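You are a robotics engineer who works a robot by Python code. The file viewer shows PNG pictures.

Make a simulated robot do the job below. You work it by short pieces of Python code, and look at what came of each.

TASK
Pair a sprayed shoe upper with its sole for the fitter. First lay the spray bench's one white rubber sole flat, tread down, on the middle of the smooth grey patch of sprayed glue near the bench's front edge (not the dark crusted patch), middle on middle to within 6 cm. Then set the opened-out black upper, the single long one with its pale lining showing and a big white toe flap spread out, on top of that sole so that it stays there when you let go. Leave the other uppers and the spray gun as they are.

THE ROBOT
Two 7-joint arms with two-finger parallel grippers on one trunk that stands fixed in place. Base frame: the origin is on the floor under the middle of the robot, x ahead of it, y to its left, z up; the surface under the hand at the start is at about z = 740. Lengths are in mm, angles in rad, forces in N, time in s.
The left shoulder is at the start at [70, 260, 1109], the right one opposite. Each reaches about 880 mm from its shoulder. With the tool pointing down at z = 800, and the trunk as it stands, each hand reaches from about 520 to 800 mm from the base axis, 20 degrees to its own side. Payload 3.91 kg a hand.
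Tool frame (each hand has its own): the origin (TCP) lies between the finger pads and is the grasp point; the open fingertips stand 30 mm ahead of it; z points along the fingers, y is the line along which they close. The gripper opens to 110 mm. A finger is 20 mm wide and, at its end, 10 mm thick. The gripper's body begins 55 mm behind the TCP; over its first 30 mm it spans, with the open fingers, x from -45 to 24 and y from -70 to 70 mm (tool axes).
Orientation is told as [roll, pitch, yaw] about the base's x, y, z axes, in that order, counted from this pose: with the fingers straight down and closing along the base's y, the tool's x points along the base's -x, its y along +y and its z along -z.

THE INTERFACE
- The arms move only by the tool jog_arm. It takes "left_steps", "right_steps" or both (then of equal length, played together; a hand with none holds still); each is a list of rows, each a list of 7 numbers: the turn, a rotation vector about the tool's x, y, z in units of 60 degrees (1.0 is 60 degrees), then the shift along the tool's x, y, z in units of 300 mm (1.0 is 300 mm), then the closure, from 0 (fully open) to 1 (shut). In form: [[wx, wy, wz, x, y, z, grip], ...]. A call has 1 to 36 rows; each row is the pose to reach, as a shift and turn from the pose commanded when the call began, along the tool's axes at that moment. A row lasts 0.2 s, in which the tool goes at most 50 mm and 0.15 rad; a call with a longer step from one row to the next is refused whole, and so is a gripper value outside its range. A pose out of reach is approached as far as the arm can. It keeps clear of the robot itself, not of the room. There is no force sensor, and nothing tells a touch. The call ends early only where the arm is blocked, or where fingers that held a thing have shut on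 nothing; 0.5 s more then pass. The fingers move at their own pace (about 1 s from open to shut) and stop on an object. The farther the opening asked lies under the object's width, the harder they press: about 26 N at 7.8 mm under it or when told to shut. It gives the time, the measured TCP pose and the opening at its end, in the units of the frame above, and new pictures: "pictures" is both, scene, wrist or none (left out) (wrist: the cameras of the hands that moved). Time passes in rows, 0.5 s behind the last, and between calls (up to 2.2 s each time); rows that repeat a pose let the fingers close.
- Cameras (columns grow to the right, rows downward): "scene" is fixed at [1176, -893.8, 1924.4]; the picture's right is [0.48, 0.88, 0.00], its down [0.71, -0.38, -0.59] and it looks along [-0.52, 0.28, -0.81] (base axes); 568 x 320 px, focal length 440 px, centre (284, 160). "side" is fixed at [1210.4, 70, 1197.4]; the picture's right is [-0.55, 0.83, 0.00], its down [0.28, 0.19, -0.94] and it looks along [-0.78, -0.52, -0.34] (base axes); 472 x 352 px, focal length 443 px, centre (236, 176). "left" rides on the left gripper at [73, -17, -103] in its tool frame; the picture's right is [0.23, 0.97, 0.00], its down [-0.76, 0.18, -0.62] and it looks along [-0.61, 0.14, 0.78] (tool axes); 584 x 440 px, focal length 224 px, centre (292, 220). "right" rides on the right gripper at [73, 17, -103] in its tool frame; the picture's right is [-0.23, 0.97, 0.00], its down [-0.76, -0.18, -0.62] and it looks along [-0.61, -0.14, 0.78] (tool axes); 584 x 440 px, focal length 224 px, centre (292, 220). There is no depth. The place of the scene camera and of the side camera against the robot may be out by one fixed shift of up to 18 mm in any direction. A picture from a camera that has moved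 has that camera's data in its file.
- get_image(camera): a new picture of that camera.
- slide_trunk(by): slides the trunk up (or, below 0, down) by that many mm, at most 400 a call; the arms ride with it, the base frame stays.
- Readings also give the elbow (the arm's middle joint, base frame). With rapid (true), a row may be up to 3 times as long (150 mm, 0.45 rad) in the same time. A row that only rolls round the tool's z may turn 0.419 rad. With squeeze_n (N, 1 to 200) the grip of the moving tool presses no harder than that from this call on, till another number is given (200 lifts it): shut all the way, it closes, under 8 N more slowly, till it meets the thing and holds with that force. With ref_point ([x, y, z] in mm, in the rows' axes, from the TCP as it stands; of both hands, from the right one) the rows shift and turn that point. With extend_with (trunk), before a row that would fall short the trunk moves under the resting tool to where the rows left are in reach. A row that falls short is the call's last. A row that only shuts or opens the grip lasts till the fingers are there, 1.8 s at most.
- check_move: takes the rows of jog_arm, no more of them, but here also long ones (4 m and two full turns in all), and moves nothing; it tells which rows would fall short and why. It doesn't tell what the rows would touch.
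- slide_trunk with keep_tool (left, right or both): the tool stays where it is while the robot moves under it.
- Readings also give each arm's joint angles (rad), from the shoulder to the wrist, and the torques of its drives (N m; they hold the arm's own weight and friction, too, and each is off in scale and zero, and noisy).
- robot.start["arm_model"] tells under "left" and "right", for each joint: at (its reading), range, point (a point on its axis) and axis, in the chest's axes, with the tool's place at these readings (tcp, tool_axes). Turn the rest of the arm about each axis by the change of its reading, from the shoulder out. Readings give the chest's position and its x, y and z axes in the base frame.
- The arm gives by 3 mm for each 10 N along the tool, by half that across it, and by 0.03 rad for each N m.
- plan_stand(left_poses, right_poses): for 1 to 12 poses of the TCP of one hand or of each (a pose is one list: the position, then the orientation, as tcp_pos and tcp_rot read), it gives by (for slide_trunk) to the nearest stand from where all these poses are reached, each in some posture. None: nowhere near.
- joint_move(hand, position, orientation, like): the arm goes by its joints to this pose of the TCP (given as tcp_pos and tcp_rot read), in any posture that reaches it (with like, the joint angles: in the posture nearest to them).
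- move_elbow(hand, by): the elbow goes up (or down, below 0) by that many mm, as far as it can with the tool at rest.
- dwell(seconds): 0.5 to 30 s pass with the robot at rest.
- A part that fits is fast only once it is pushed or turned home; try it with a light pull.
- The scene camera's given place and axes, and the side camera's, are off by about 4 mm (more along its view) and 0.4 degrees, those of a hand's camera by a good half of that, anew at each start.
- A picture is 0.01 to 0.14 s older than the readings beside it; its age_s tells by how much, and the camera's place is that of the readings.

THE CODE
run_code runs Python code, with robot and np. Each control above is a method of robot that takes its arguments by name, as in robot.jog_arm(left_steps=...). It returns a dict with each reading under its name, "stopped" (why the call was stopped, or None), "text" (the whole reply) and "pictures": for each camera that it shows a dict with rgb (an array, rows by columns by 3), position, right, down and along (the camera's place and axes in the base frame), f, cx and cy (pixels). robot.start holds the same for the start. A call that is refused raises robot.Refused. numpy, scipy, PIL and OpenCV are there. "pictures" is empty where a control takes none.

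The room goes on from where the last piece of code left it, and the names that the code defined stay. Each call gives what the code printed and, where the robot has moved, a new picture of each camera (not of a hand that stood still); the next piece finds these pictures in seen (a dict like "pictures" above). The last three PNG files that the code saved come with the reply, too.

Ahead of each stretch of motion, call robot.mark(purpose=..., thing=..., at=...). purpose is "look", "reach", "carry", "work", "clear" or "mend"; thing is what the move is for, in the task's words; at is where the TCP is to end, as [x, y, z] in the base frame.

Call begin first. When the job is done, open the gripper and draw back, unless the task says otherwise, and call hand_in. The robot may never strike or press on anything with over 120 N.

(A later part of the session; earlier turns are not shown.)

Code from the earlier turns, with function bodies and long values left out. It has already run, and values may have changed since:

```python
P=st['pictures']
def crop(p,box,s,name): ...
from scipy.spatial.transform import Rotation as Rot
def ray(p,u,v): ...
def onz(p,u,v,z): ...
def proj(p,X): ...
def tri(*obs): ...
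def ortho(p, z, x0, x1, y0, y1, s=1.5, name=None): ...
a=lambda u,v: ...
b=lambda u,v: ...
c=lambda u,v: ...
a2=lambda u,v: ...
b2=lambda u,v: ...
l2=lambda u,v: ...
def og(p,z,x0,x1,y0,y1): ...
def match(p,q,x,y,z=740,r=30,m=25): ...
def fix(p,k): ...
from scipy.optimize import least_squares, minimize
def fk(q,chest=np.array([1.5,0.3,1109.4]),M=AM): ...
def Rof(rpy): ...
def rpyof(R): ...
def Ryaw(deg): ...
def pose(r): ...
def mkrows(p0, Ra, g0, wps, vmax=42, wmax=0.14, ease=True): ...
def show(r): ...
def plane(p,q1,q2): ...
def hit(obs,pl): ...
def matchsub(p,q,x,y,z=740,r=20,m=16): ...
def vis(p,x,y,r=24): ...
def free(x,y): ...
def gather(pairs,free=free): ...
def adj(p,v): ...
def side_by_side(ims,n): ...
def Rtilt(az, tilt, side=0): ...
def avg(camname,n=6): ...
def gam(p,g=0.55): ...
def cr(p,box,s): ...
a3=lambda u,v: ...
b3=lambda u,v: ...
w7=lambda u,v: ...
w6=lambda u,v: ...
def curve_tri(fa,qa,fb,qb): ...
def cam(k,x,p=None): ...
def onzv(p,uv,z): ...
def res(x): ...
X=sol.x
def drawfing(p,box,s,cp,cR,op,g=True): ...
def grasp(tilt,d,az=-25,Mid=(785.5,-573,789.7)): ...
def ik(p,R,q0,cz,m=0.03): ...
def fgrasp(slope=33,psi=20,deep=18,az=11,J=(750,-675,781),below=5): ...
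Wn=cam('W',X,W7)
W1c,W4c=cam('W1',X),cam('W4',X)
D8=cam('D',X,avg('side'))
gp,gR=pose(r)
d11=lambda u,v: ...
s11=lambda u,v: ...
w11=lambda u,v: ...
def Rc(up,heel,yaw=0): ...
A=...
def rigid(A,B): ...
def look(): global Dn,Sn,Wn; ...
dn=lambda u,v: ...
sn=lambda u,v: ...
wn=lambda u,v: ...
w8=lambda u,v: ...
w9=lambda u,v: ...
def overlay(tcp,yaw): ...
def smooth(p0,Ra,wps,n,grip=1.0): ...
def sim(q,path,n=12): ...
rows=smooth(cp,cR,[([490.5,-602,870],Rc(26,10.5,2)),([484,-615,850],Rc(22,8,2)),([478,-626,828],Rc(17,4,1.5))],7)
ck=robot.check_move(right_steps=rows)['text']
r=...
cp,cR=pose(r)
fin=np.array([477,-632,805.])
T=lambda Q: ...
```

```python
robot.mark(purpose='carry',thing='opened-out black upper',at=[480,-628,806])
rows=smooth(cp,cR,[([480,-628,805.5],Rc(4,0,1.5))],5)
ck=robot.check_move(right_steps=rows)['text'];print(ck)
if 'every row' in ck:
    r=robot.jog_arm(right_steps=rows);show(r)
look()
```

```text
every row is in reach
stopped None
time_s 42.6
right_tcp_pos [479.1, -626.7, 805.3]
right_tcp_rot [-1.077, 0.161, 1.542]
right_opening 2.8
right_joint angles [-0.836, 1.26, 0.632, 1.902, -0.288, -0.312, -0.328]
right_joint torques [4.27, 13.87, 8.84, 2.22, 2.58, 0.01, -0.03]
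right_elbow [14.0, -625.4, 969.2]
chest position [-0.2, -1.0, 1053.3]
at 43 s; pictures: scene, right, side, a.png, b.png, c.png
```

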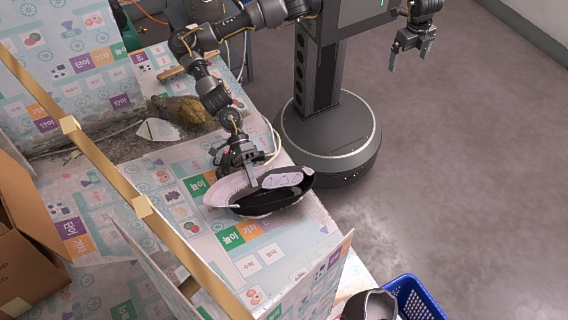

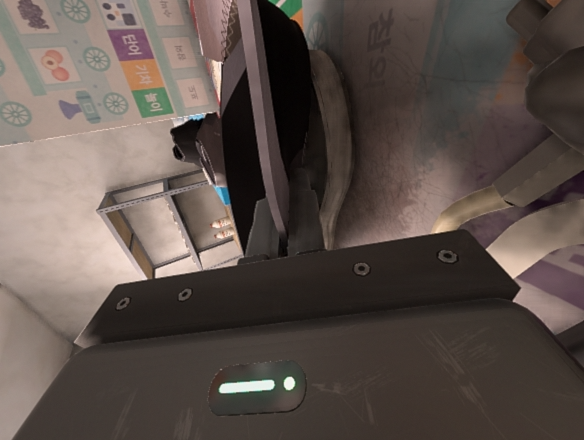

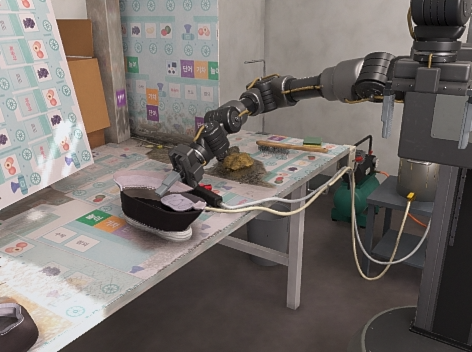

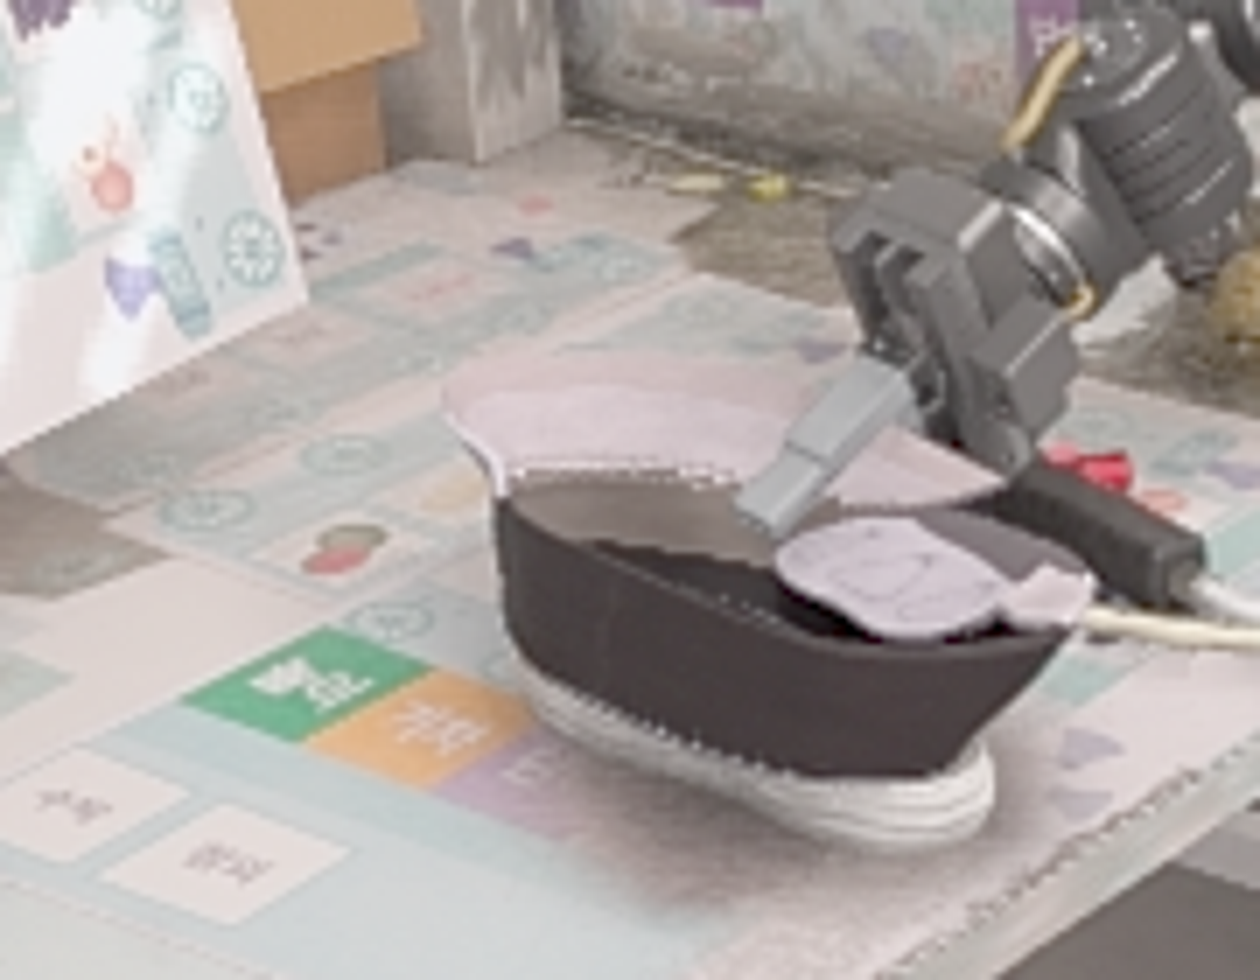

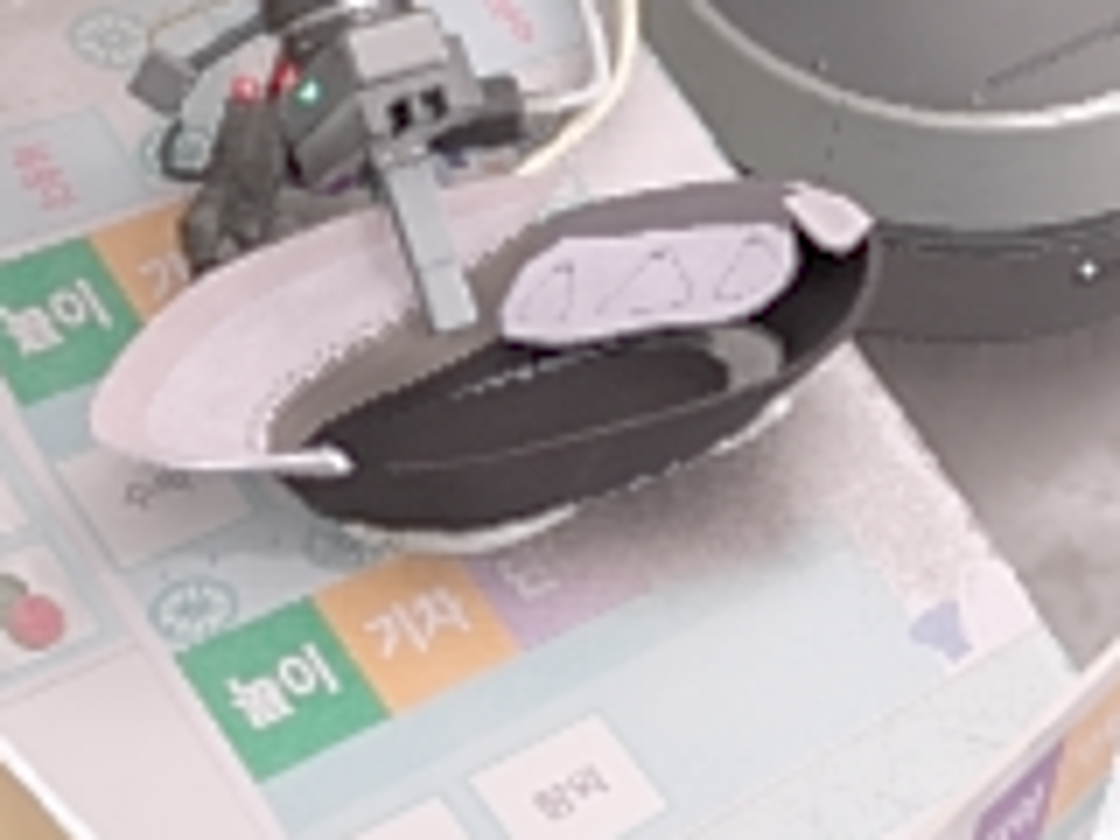

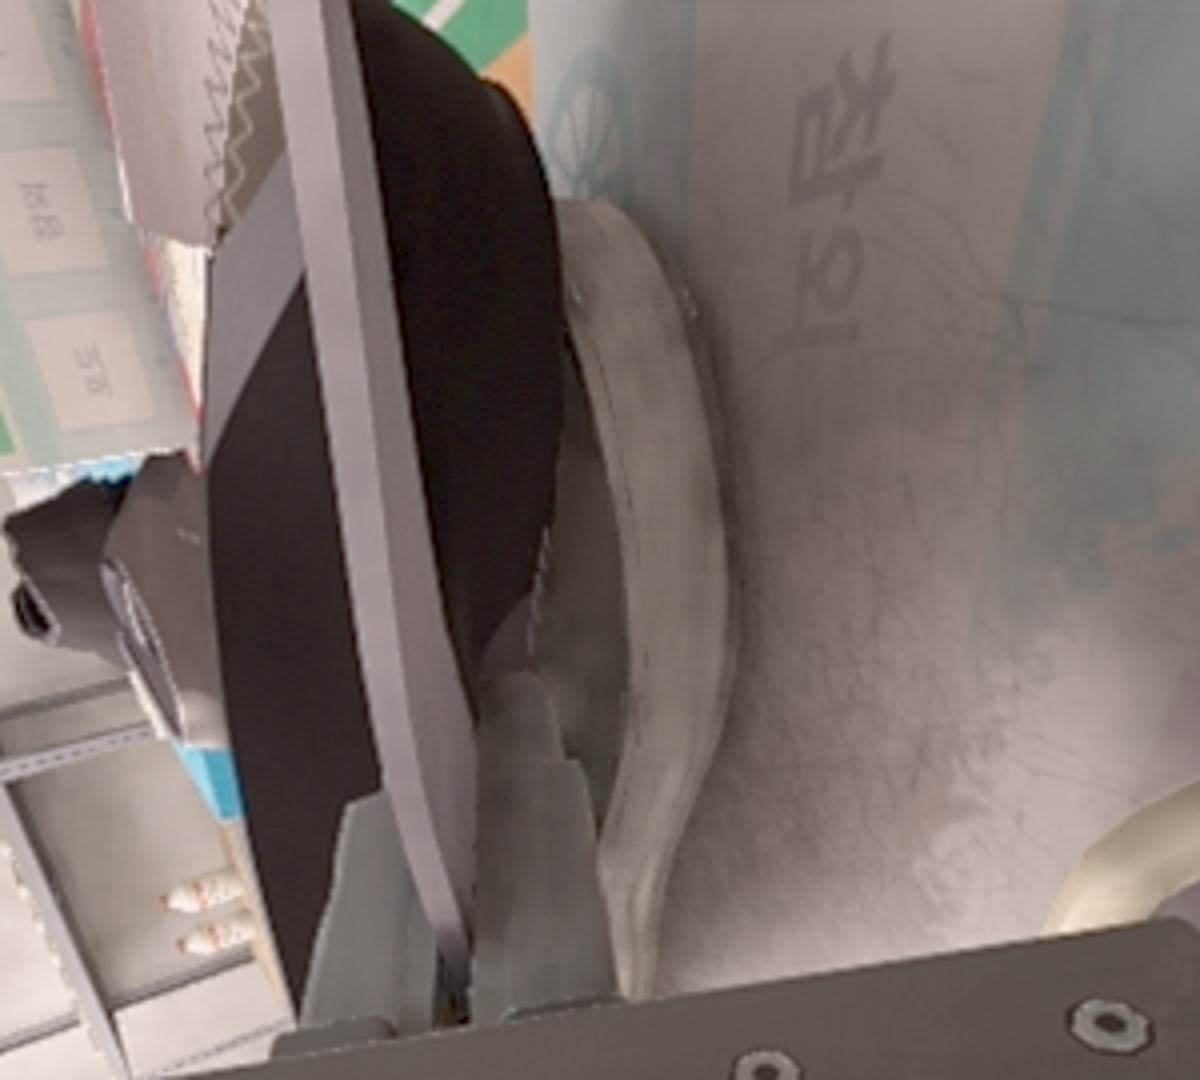

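```python
cp,cR=pose(r)
robot.mark(purpose='clear',thing='opened-out black upper',at=[float(v) for v in (cp-80*cR[:,2]).round()])
r=robot.jog_arm(right_steps=[[0,0,0,0,0,0,0.73]]);show(r)
look()
```

```text
stopped None
time_s 43.3
right_tcp_pos [479.3, -626.9, 804.9]
right_tcp_rot [-1.077, 0.161, 1.542]
right_opening 29.7
right_joint angles [-0.836, 1.26, 0.63, 1.901, -0.286, -0.312, -0.328]
right_joint torques [4.71, 14.21, 9.06, 2.13, 2.6, 0.07, -0.18]
right_elbow [14.0, -625.4, 969.2]
chest position [-0.3, -0.9, 1053.3]
at 43 s; pictures: scene, right, side, a.png, b.png, c.png
```

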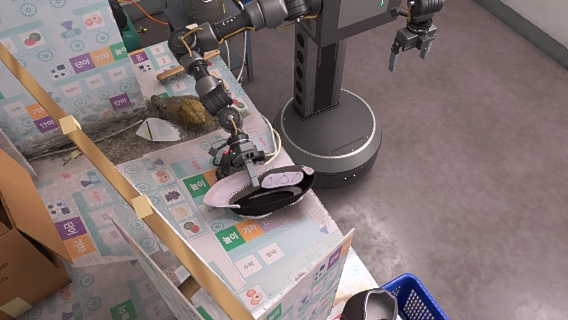

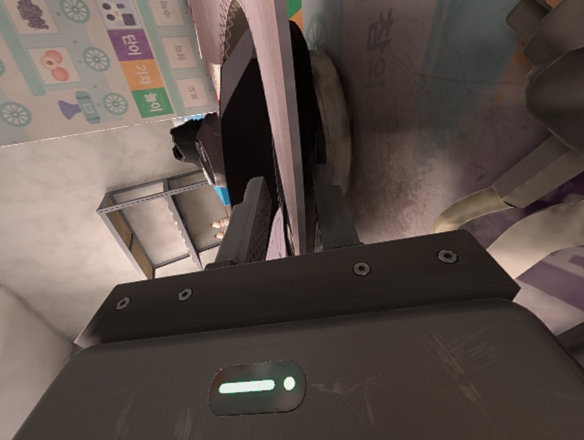

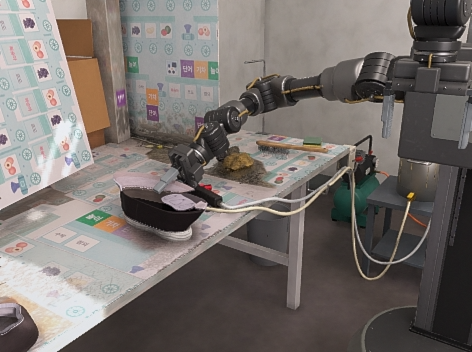

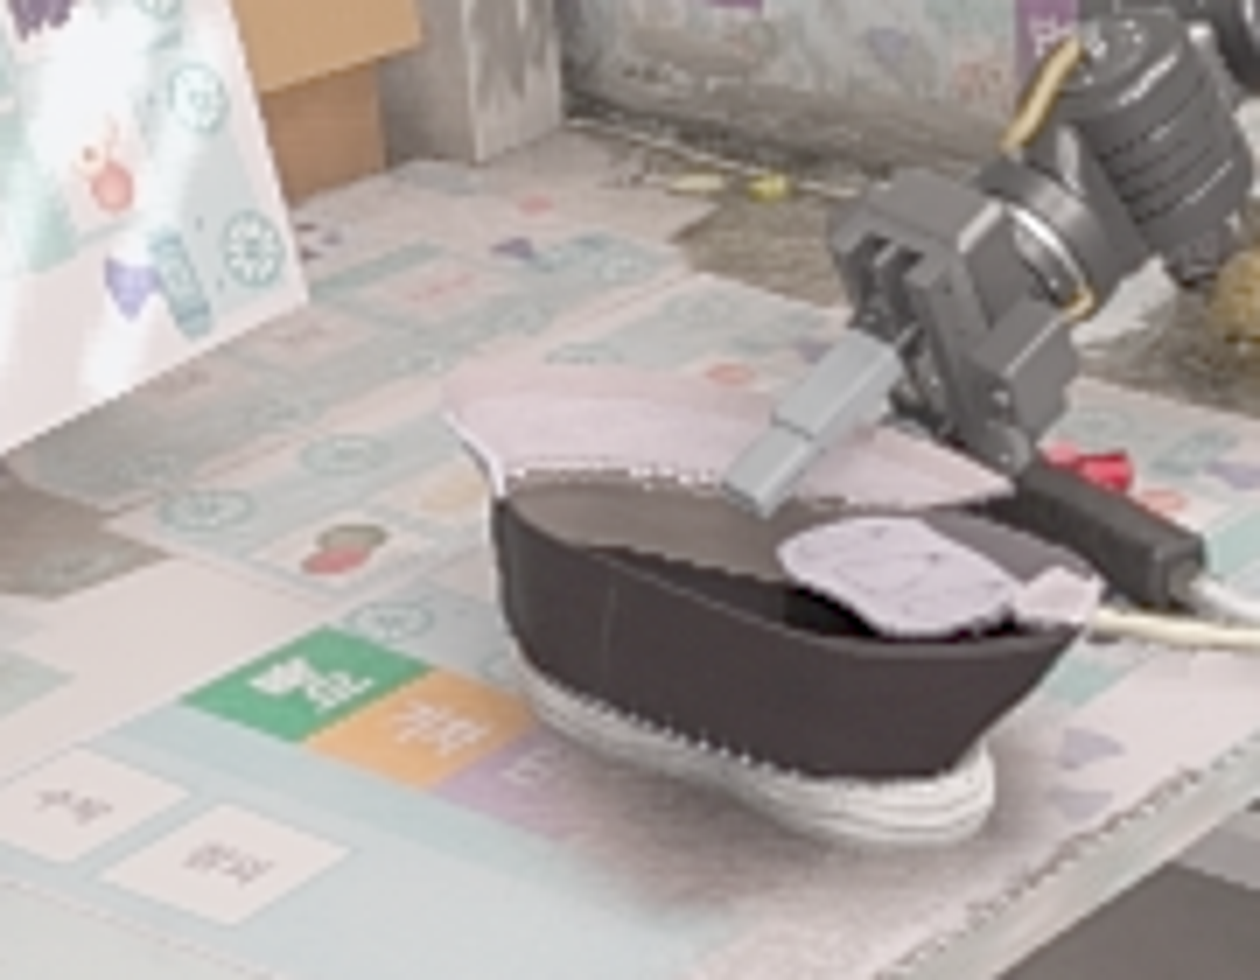

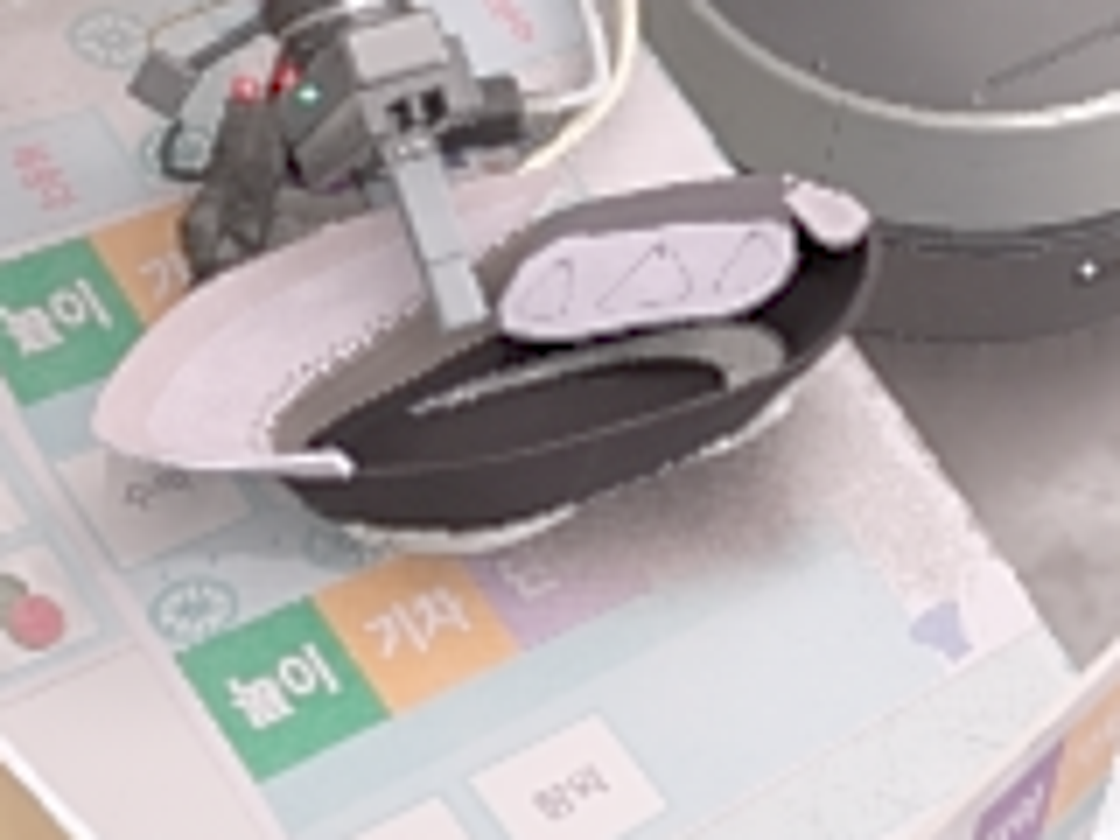

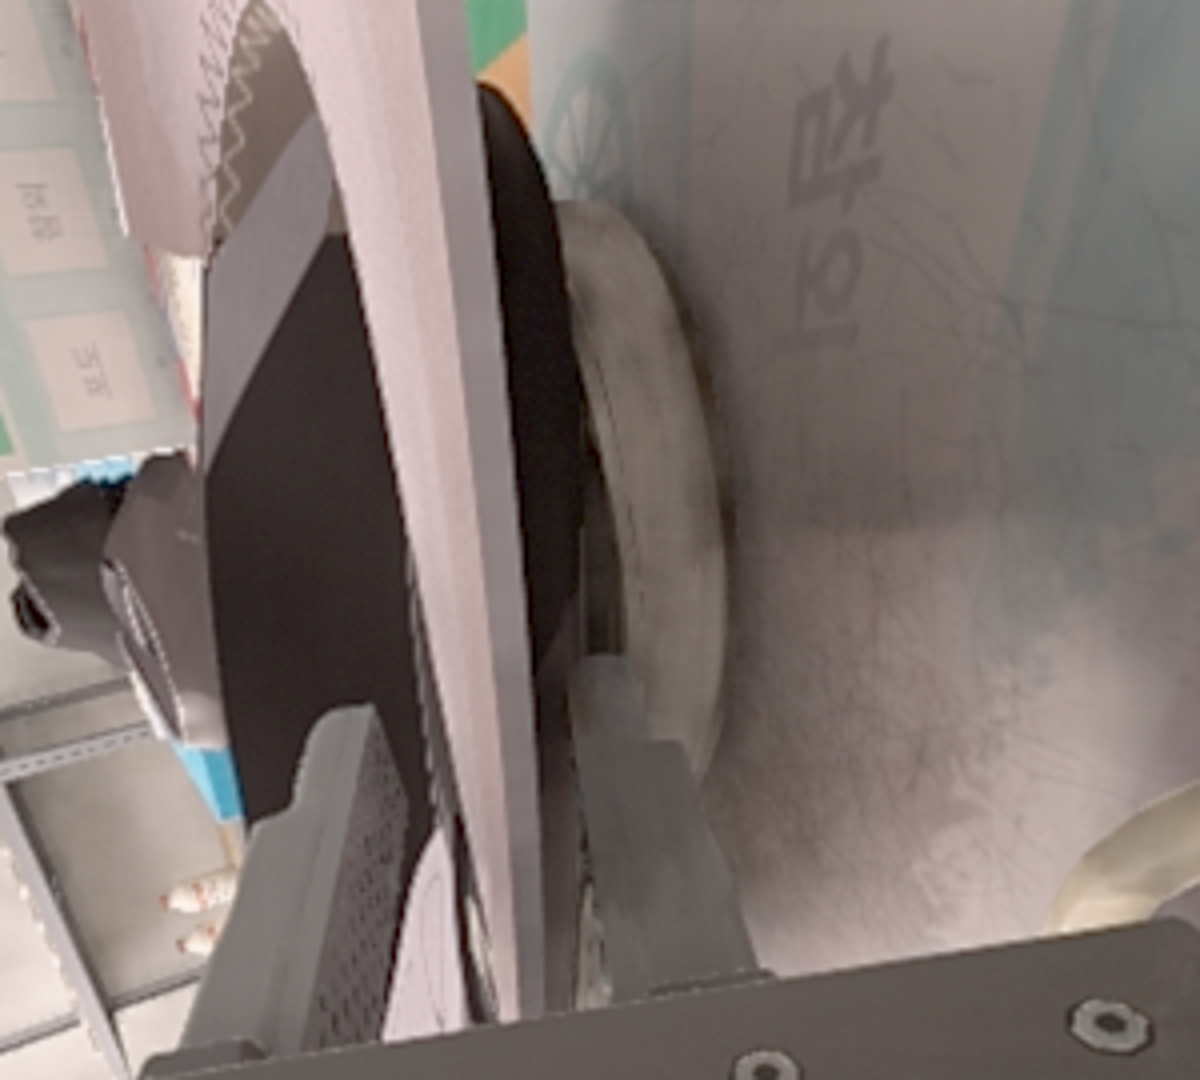

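```python
cp,cR=pose(r)
out1=cp-76*cR[:,2];out2=out1+[0,0,110];R2=Rc(-8,0,1.5)
print(out1)
sim(r['right_joint angles'],[(cp,cR,1053),(out1,cR,1053),(out2,R2,1053)])
ch=np.array([.6,-1,1053])
for p,R in ((out1,cR),(out2,R2)):
  for j1 in (-1.0,-0.85,-0.7,-0.6):
    def f(x):
        t,Rt,_=fk(np.r_[j1,x],ch);return np.r_[t-p,300*Rot.from_matrix(R.T@Rt).as_rotvec()]
    s=least_squares(f,[1.0,0.9,2.1,-0.6,-0.3,-0.3]);print(j1,s.x.round(2),fk(np.r_[j1,s.x],ch)[2][3].round(),round(s.cost,2))
rows,pts=mkrows(cp,cR,0.73,[(cp-50*cR[:,2],cR,0.62),(out1,cR,0.55),(out2,R2,0.0)],vmax=24)
print(robot.check_move(right_steps=rows)['text'],[p.round() for p,_ in pts])
```

```text
[ 412.57297692 -619.20108021  840.45602657]
    [ 413. -619.  840.] 1053.0 [-1.    1.06  0.99  2.09 -0.52 -0.31 -0.32] elbow [ -57. -604.  950.] 0.0
    [ 413. -619.  950.] 1053.0 [-1.07  1.29  1.55  2.09 -1.21 -0.18  0.11] elbow [   4. -633. 1017.] 0.0
-1.0 [ 1.06  0.99  2.09 -0.52 -0.31 -0.32] [ -57. -604.  951.] 0.0
-0.85 [ 1.01  0.97  2.09 -0.65 -0.32 -0.35] [ -53. -595.  921.] 0.0
-0.7 [ 0.95  0.97  2.08 -0.79 -0.34 -0.38] [ -45. -584.  889.] 0.0
-0.6 [ 0.91  0.97  2.08 -0.89 -0.35 -0.4 ] [ -35. -575.  868.] 0.0
-1.0 [ 1.29  1.51  2.08 -1.24 -0.18  0.11] [   7. -633. 1010.] 0.0
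-0.85 [ 1.28  1.41  2.08 -1.3  -0.19  0.1 ] [  15. -632.  998.] 0.0
-0.7 [ 1.27  1.32  2.08 -1.37 -0.2   0.09] [  23. -632.  985.] 0.0
-0.6 [ 1.26  1.26  2.07 -1.41 -0.21  0.09] [  30. -631.  977.] 0.0
every row is in reach [array([ 469., -626.,  810.]), array([ 449., -623.,  821.]), array([ 428., -621.,  832.]), array([ 413., -619.,  845.]), array([ 413., -619.,  869.]), array([ 413., -619.,  892.]), array([ 413., -619.,  915.]), array([ 413., -619.,  939.]), array([ 413., -619.,  950.])]
at 43 s; pictures: scene, side
```

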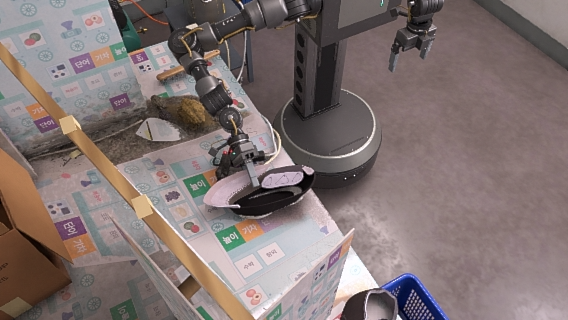

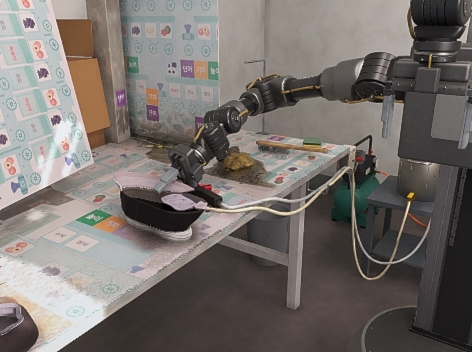

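```python
robot.mark(purpose='clear',thing='opened-out black upper',at=[413,-619,950])
r=robot.jog_arm(right_steps=rows);show(r)
Sn=cam('S',X,avg('scene'));Dn=cam('D',X,avg('side'))
cr(gam(Dn,0.7),(80,140,260,270),7).save('a.png')
side_by_side([ortho(p,742,250,1030,-900,-420,1.2) for p in (cam('S',X),Sn)],'b.png')
side_by_side([cr(p,(0,110,360,352),2) for p in (P['side'],Dn)],'c.png')
```

```text
stopped None
time_s 45.5
right_tcp_pos [413.3, -619.0, 951.3]
right_tcp_rot [-0.862, 0.14, 1.572]
right_opening 109.8
right_joint angles [-0.822, 1.286, 1.395, 2.079, -1.318, -0.199, 0.101]
right_joint torques [3.91, 13.04, 7.61, 0.63, 2.22, -0.05, -0.11]
right_elbow [15.9, -631.8, 996.2]
chest position [-0.1, -0.8, 1052.9]
at 45 s; pictures: scene, right, side, a.png, b.png, c.png
```

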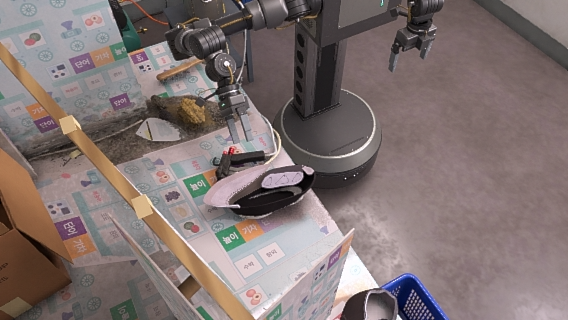

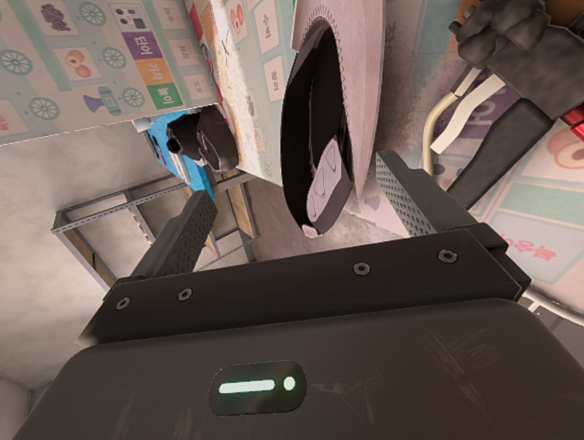

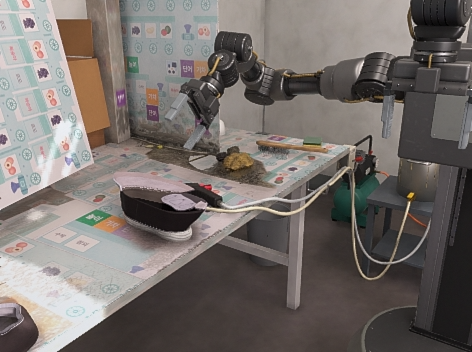

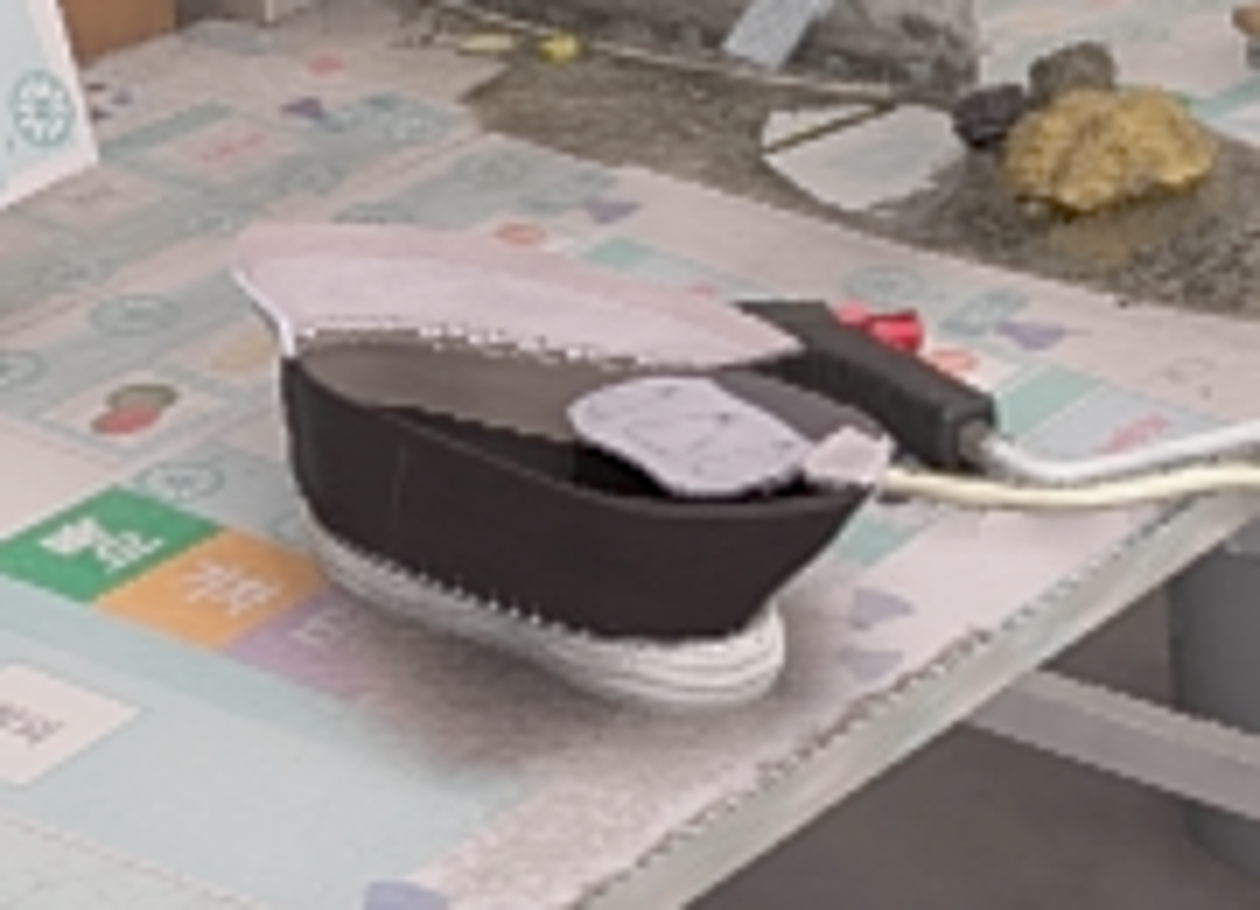

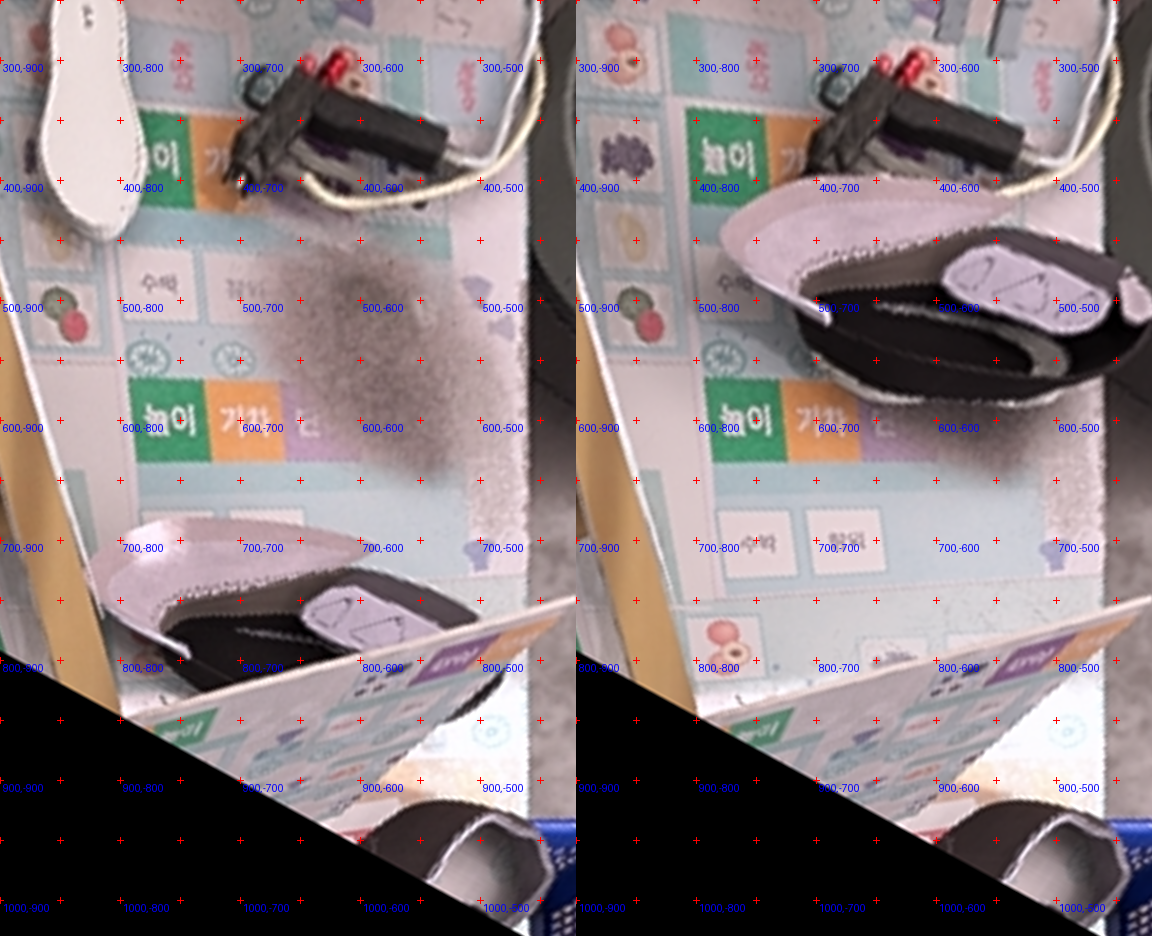

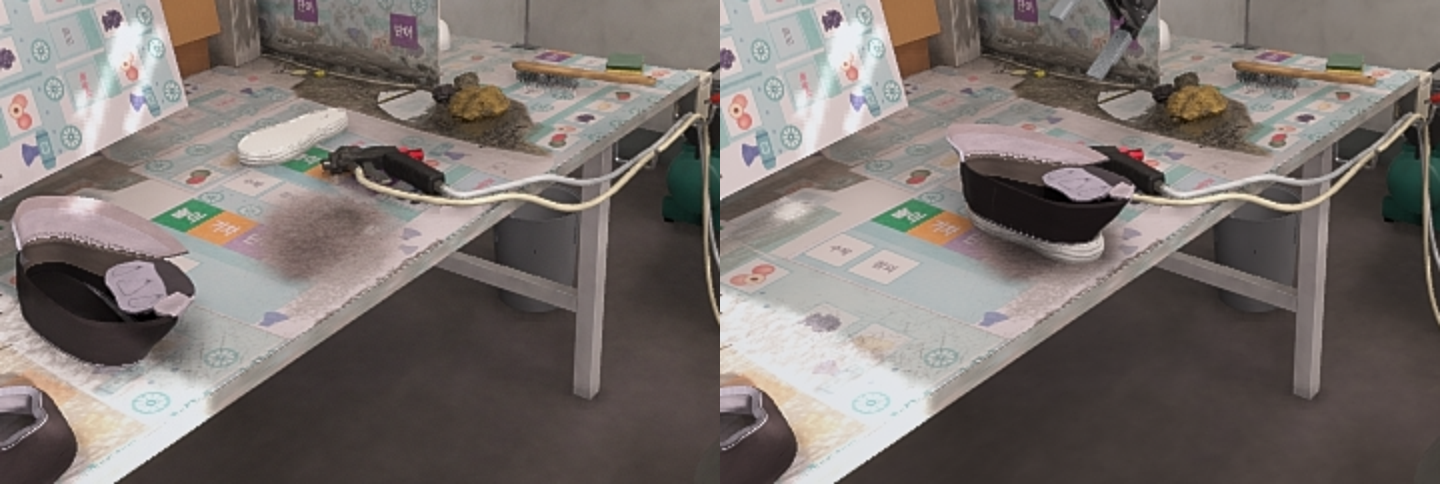

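Request:
hand_in()

```text
Handed in.
```

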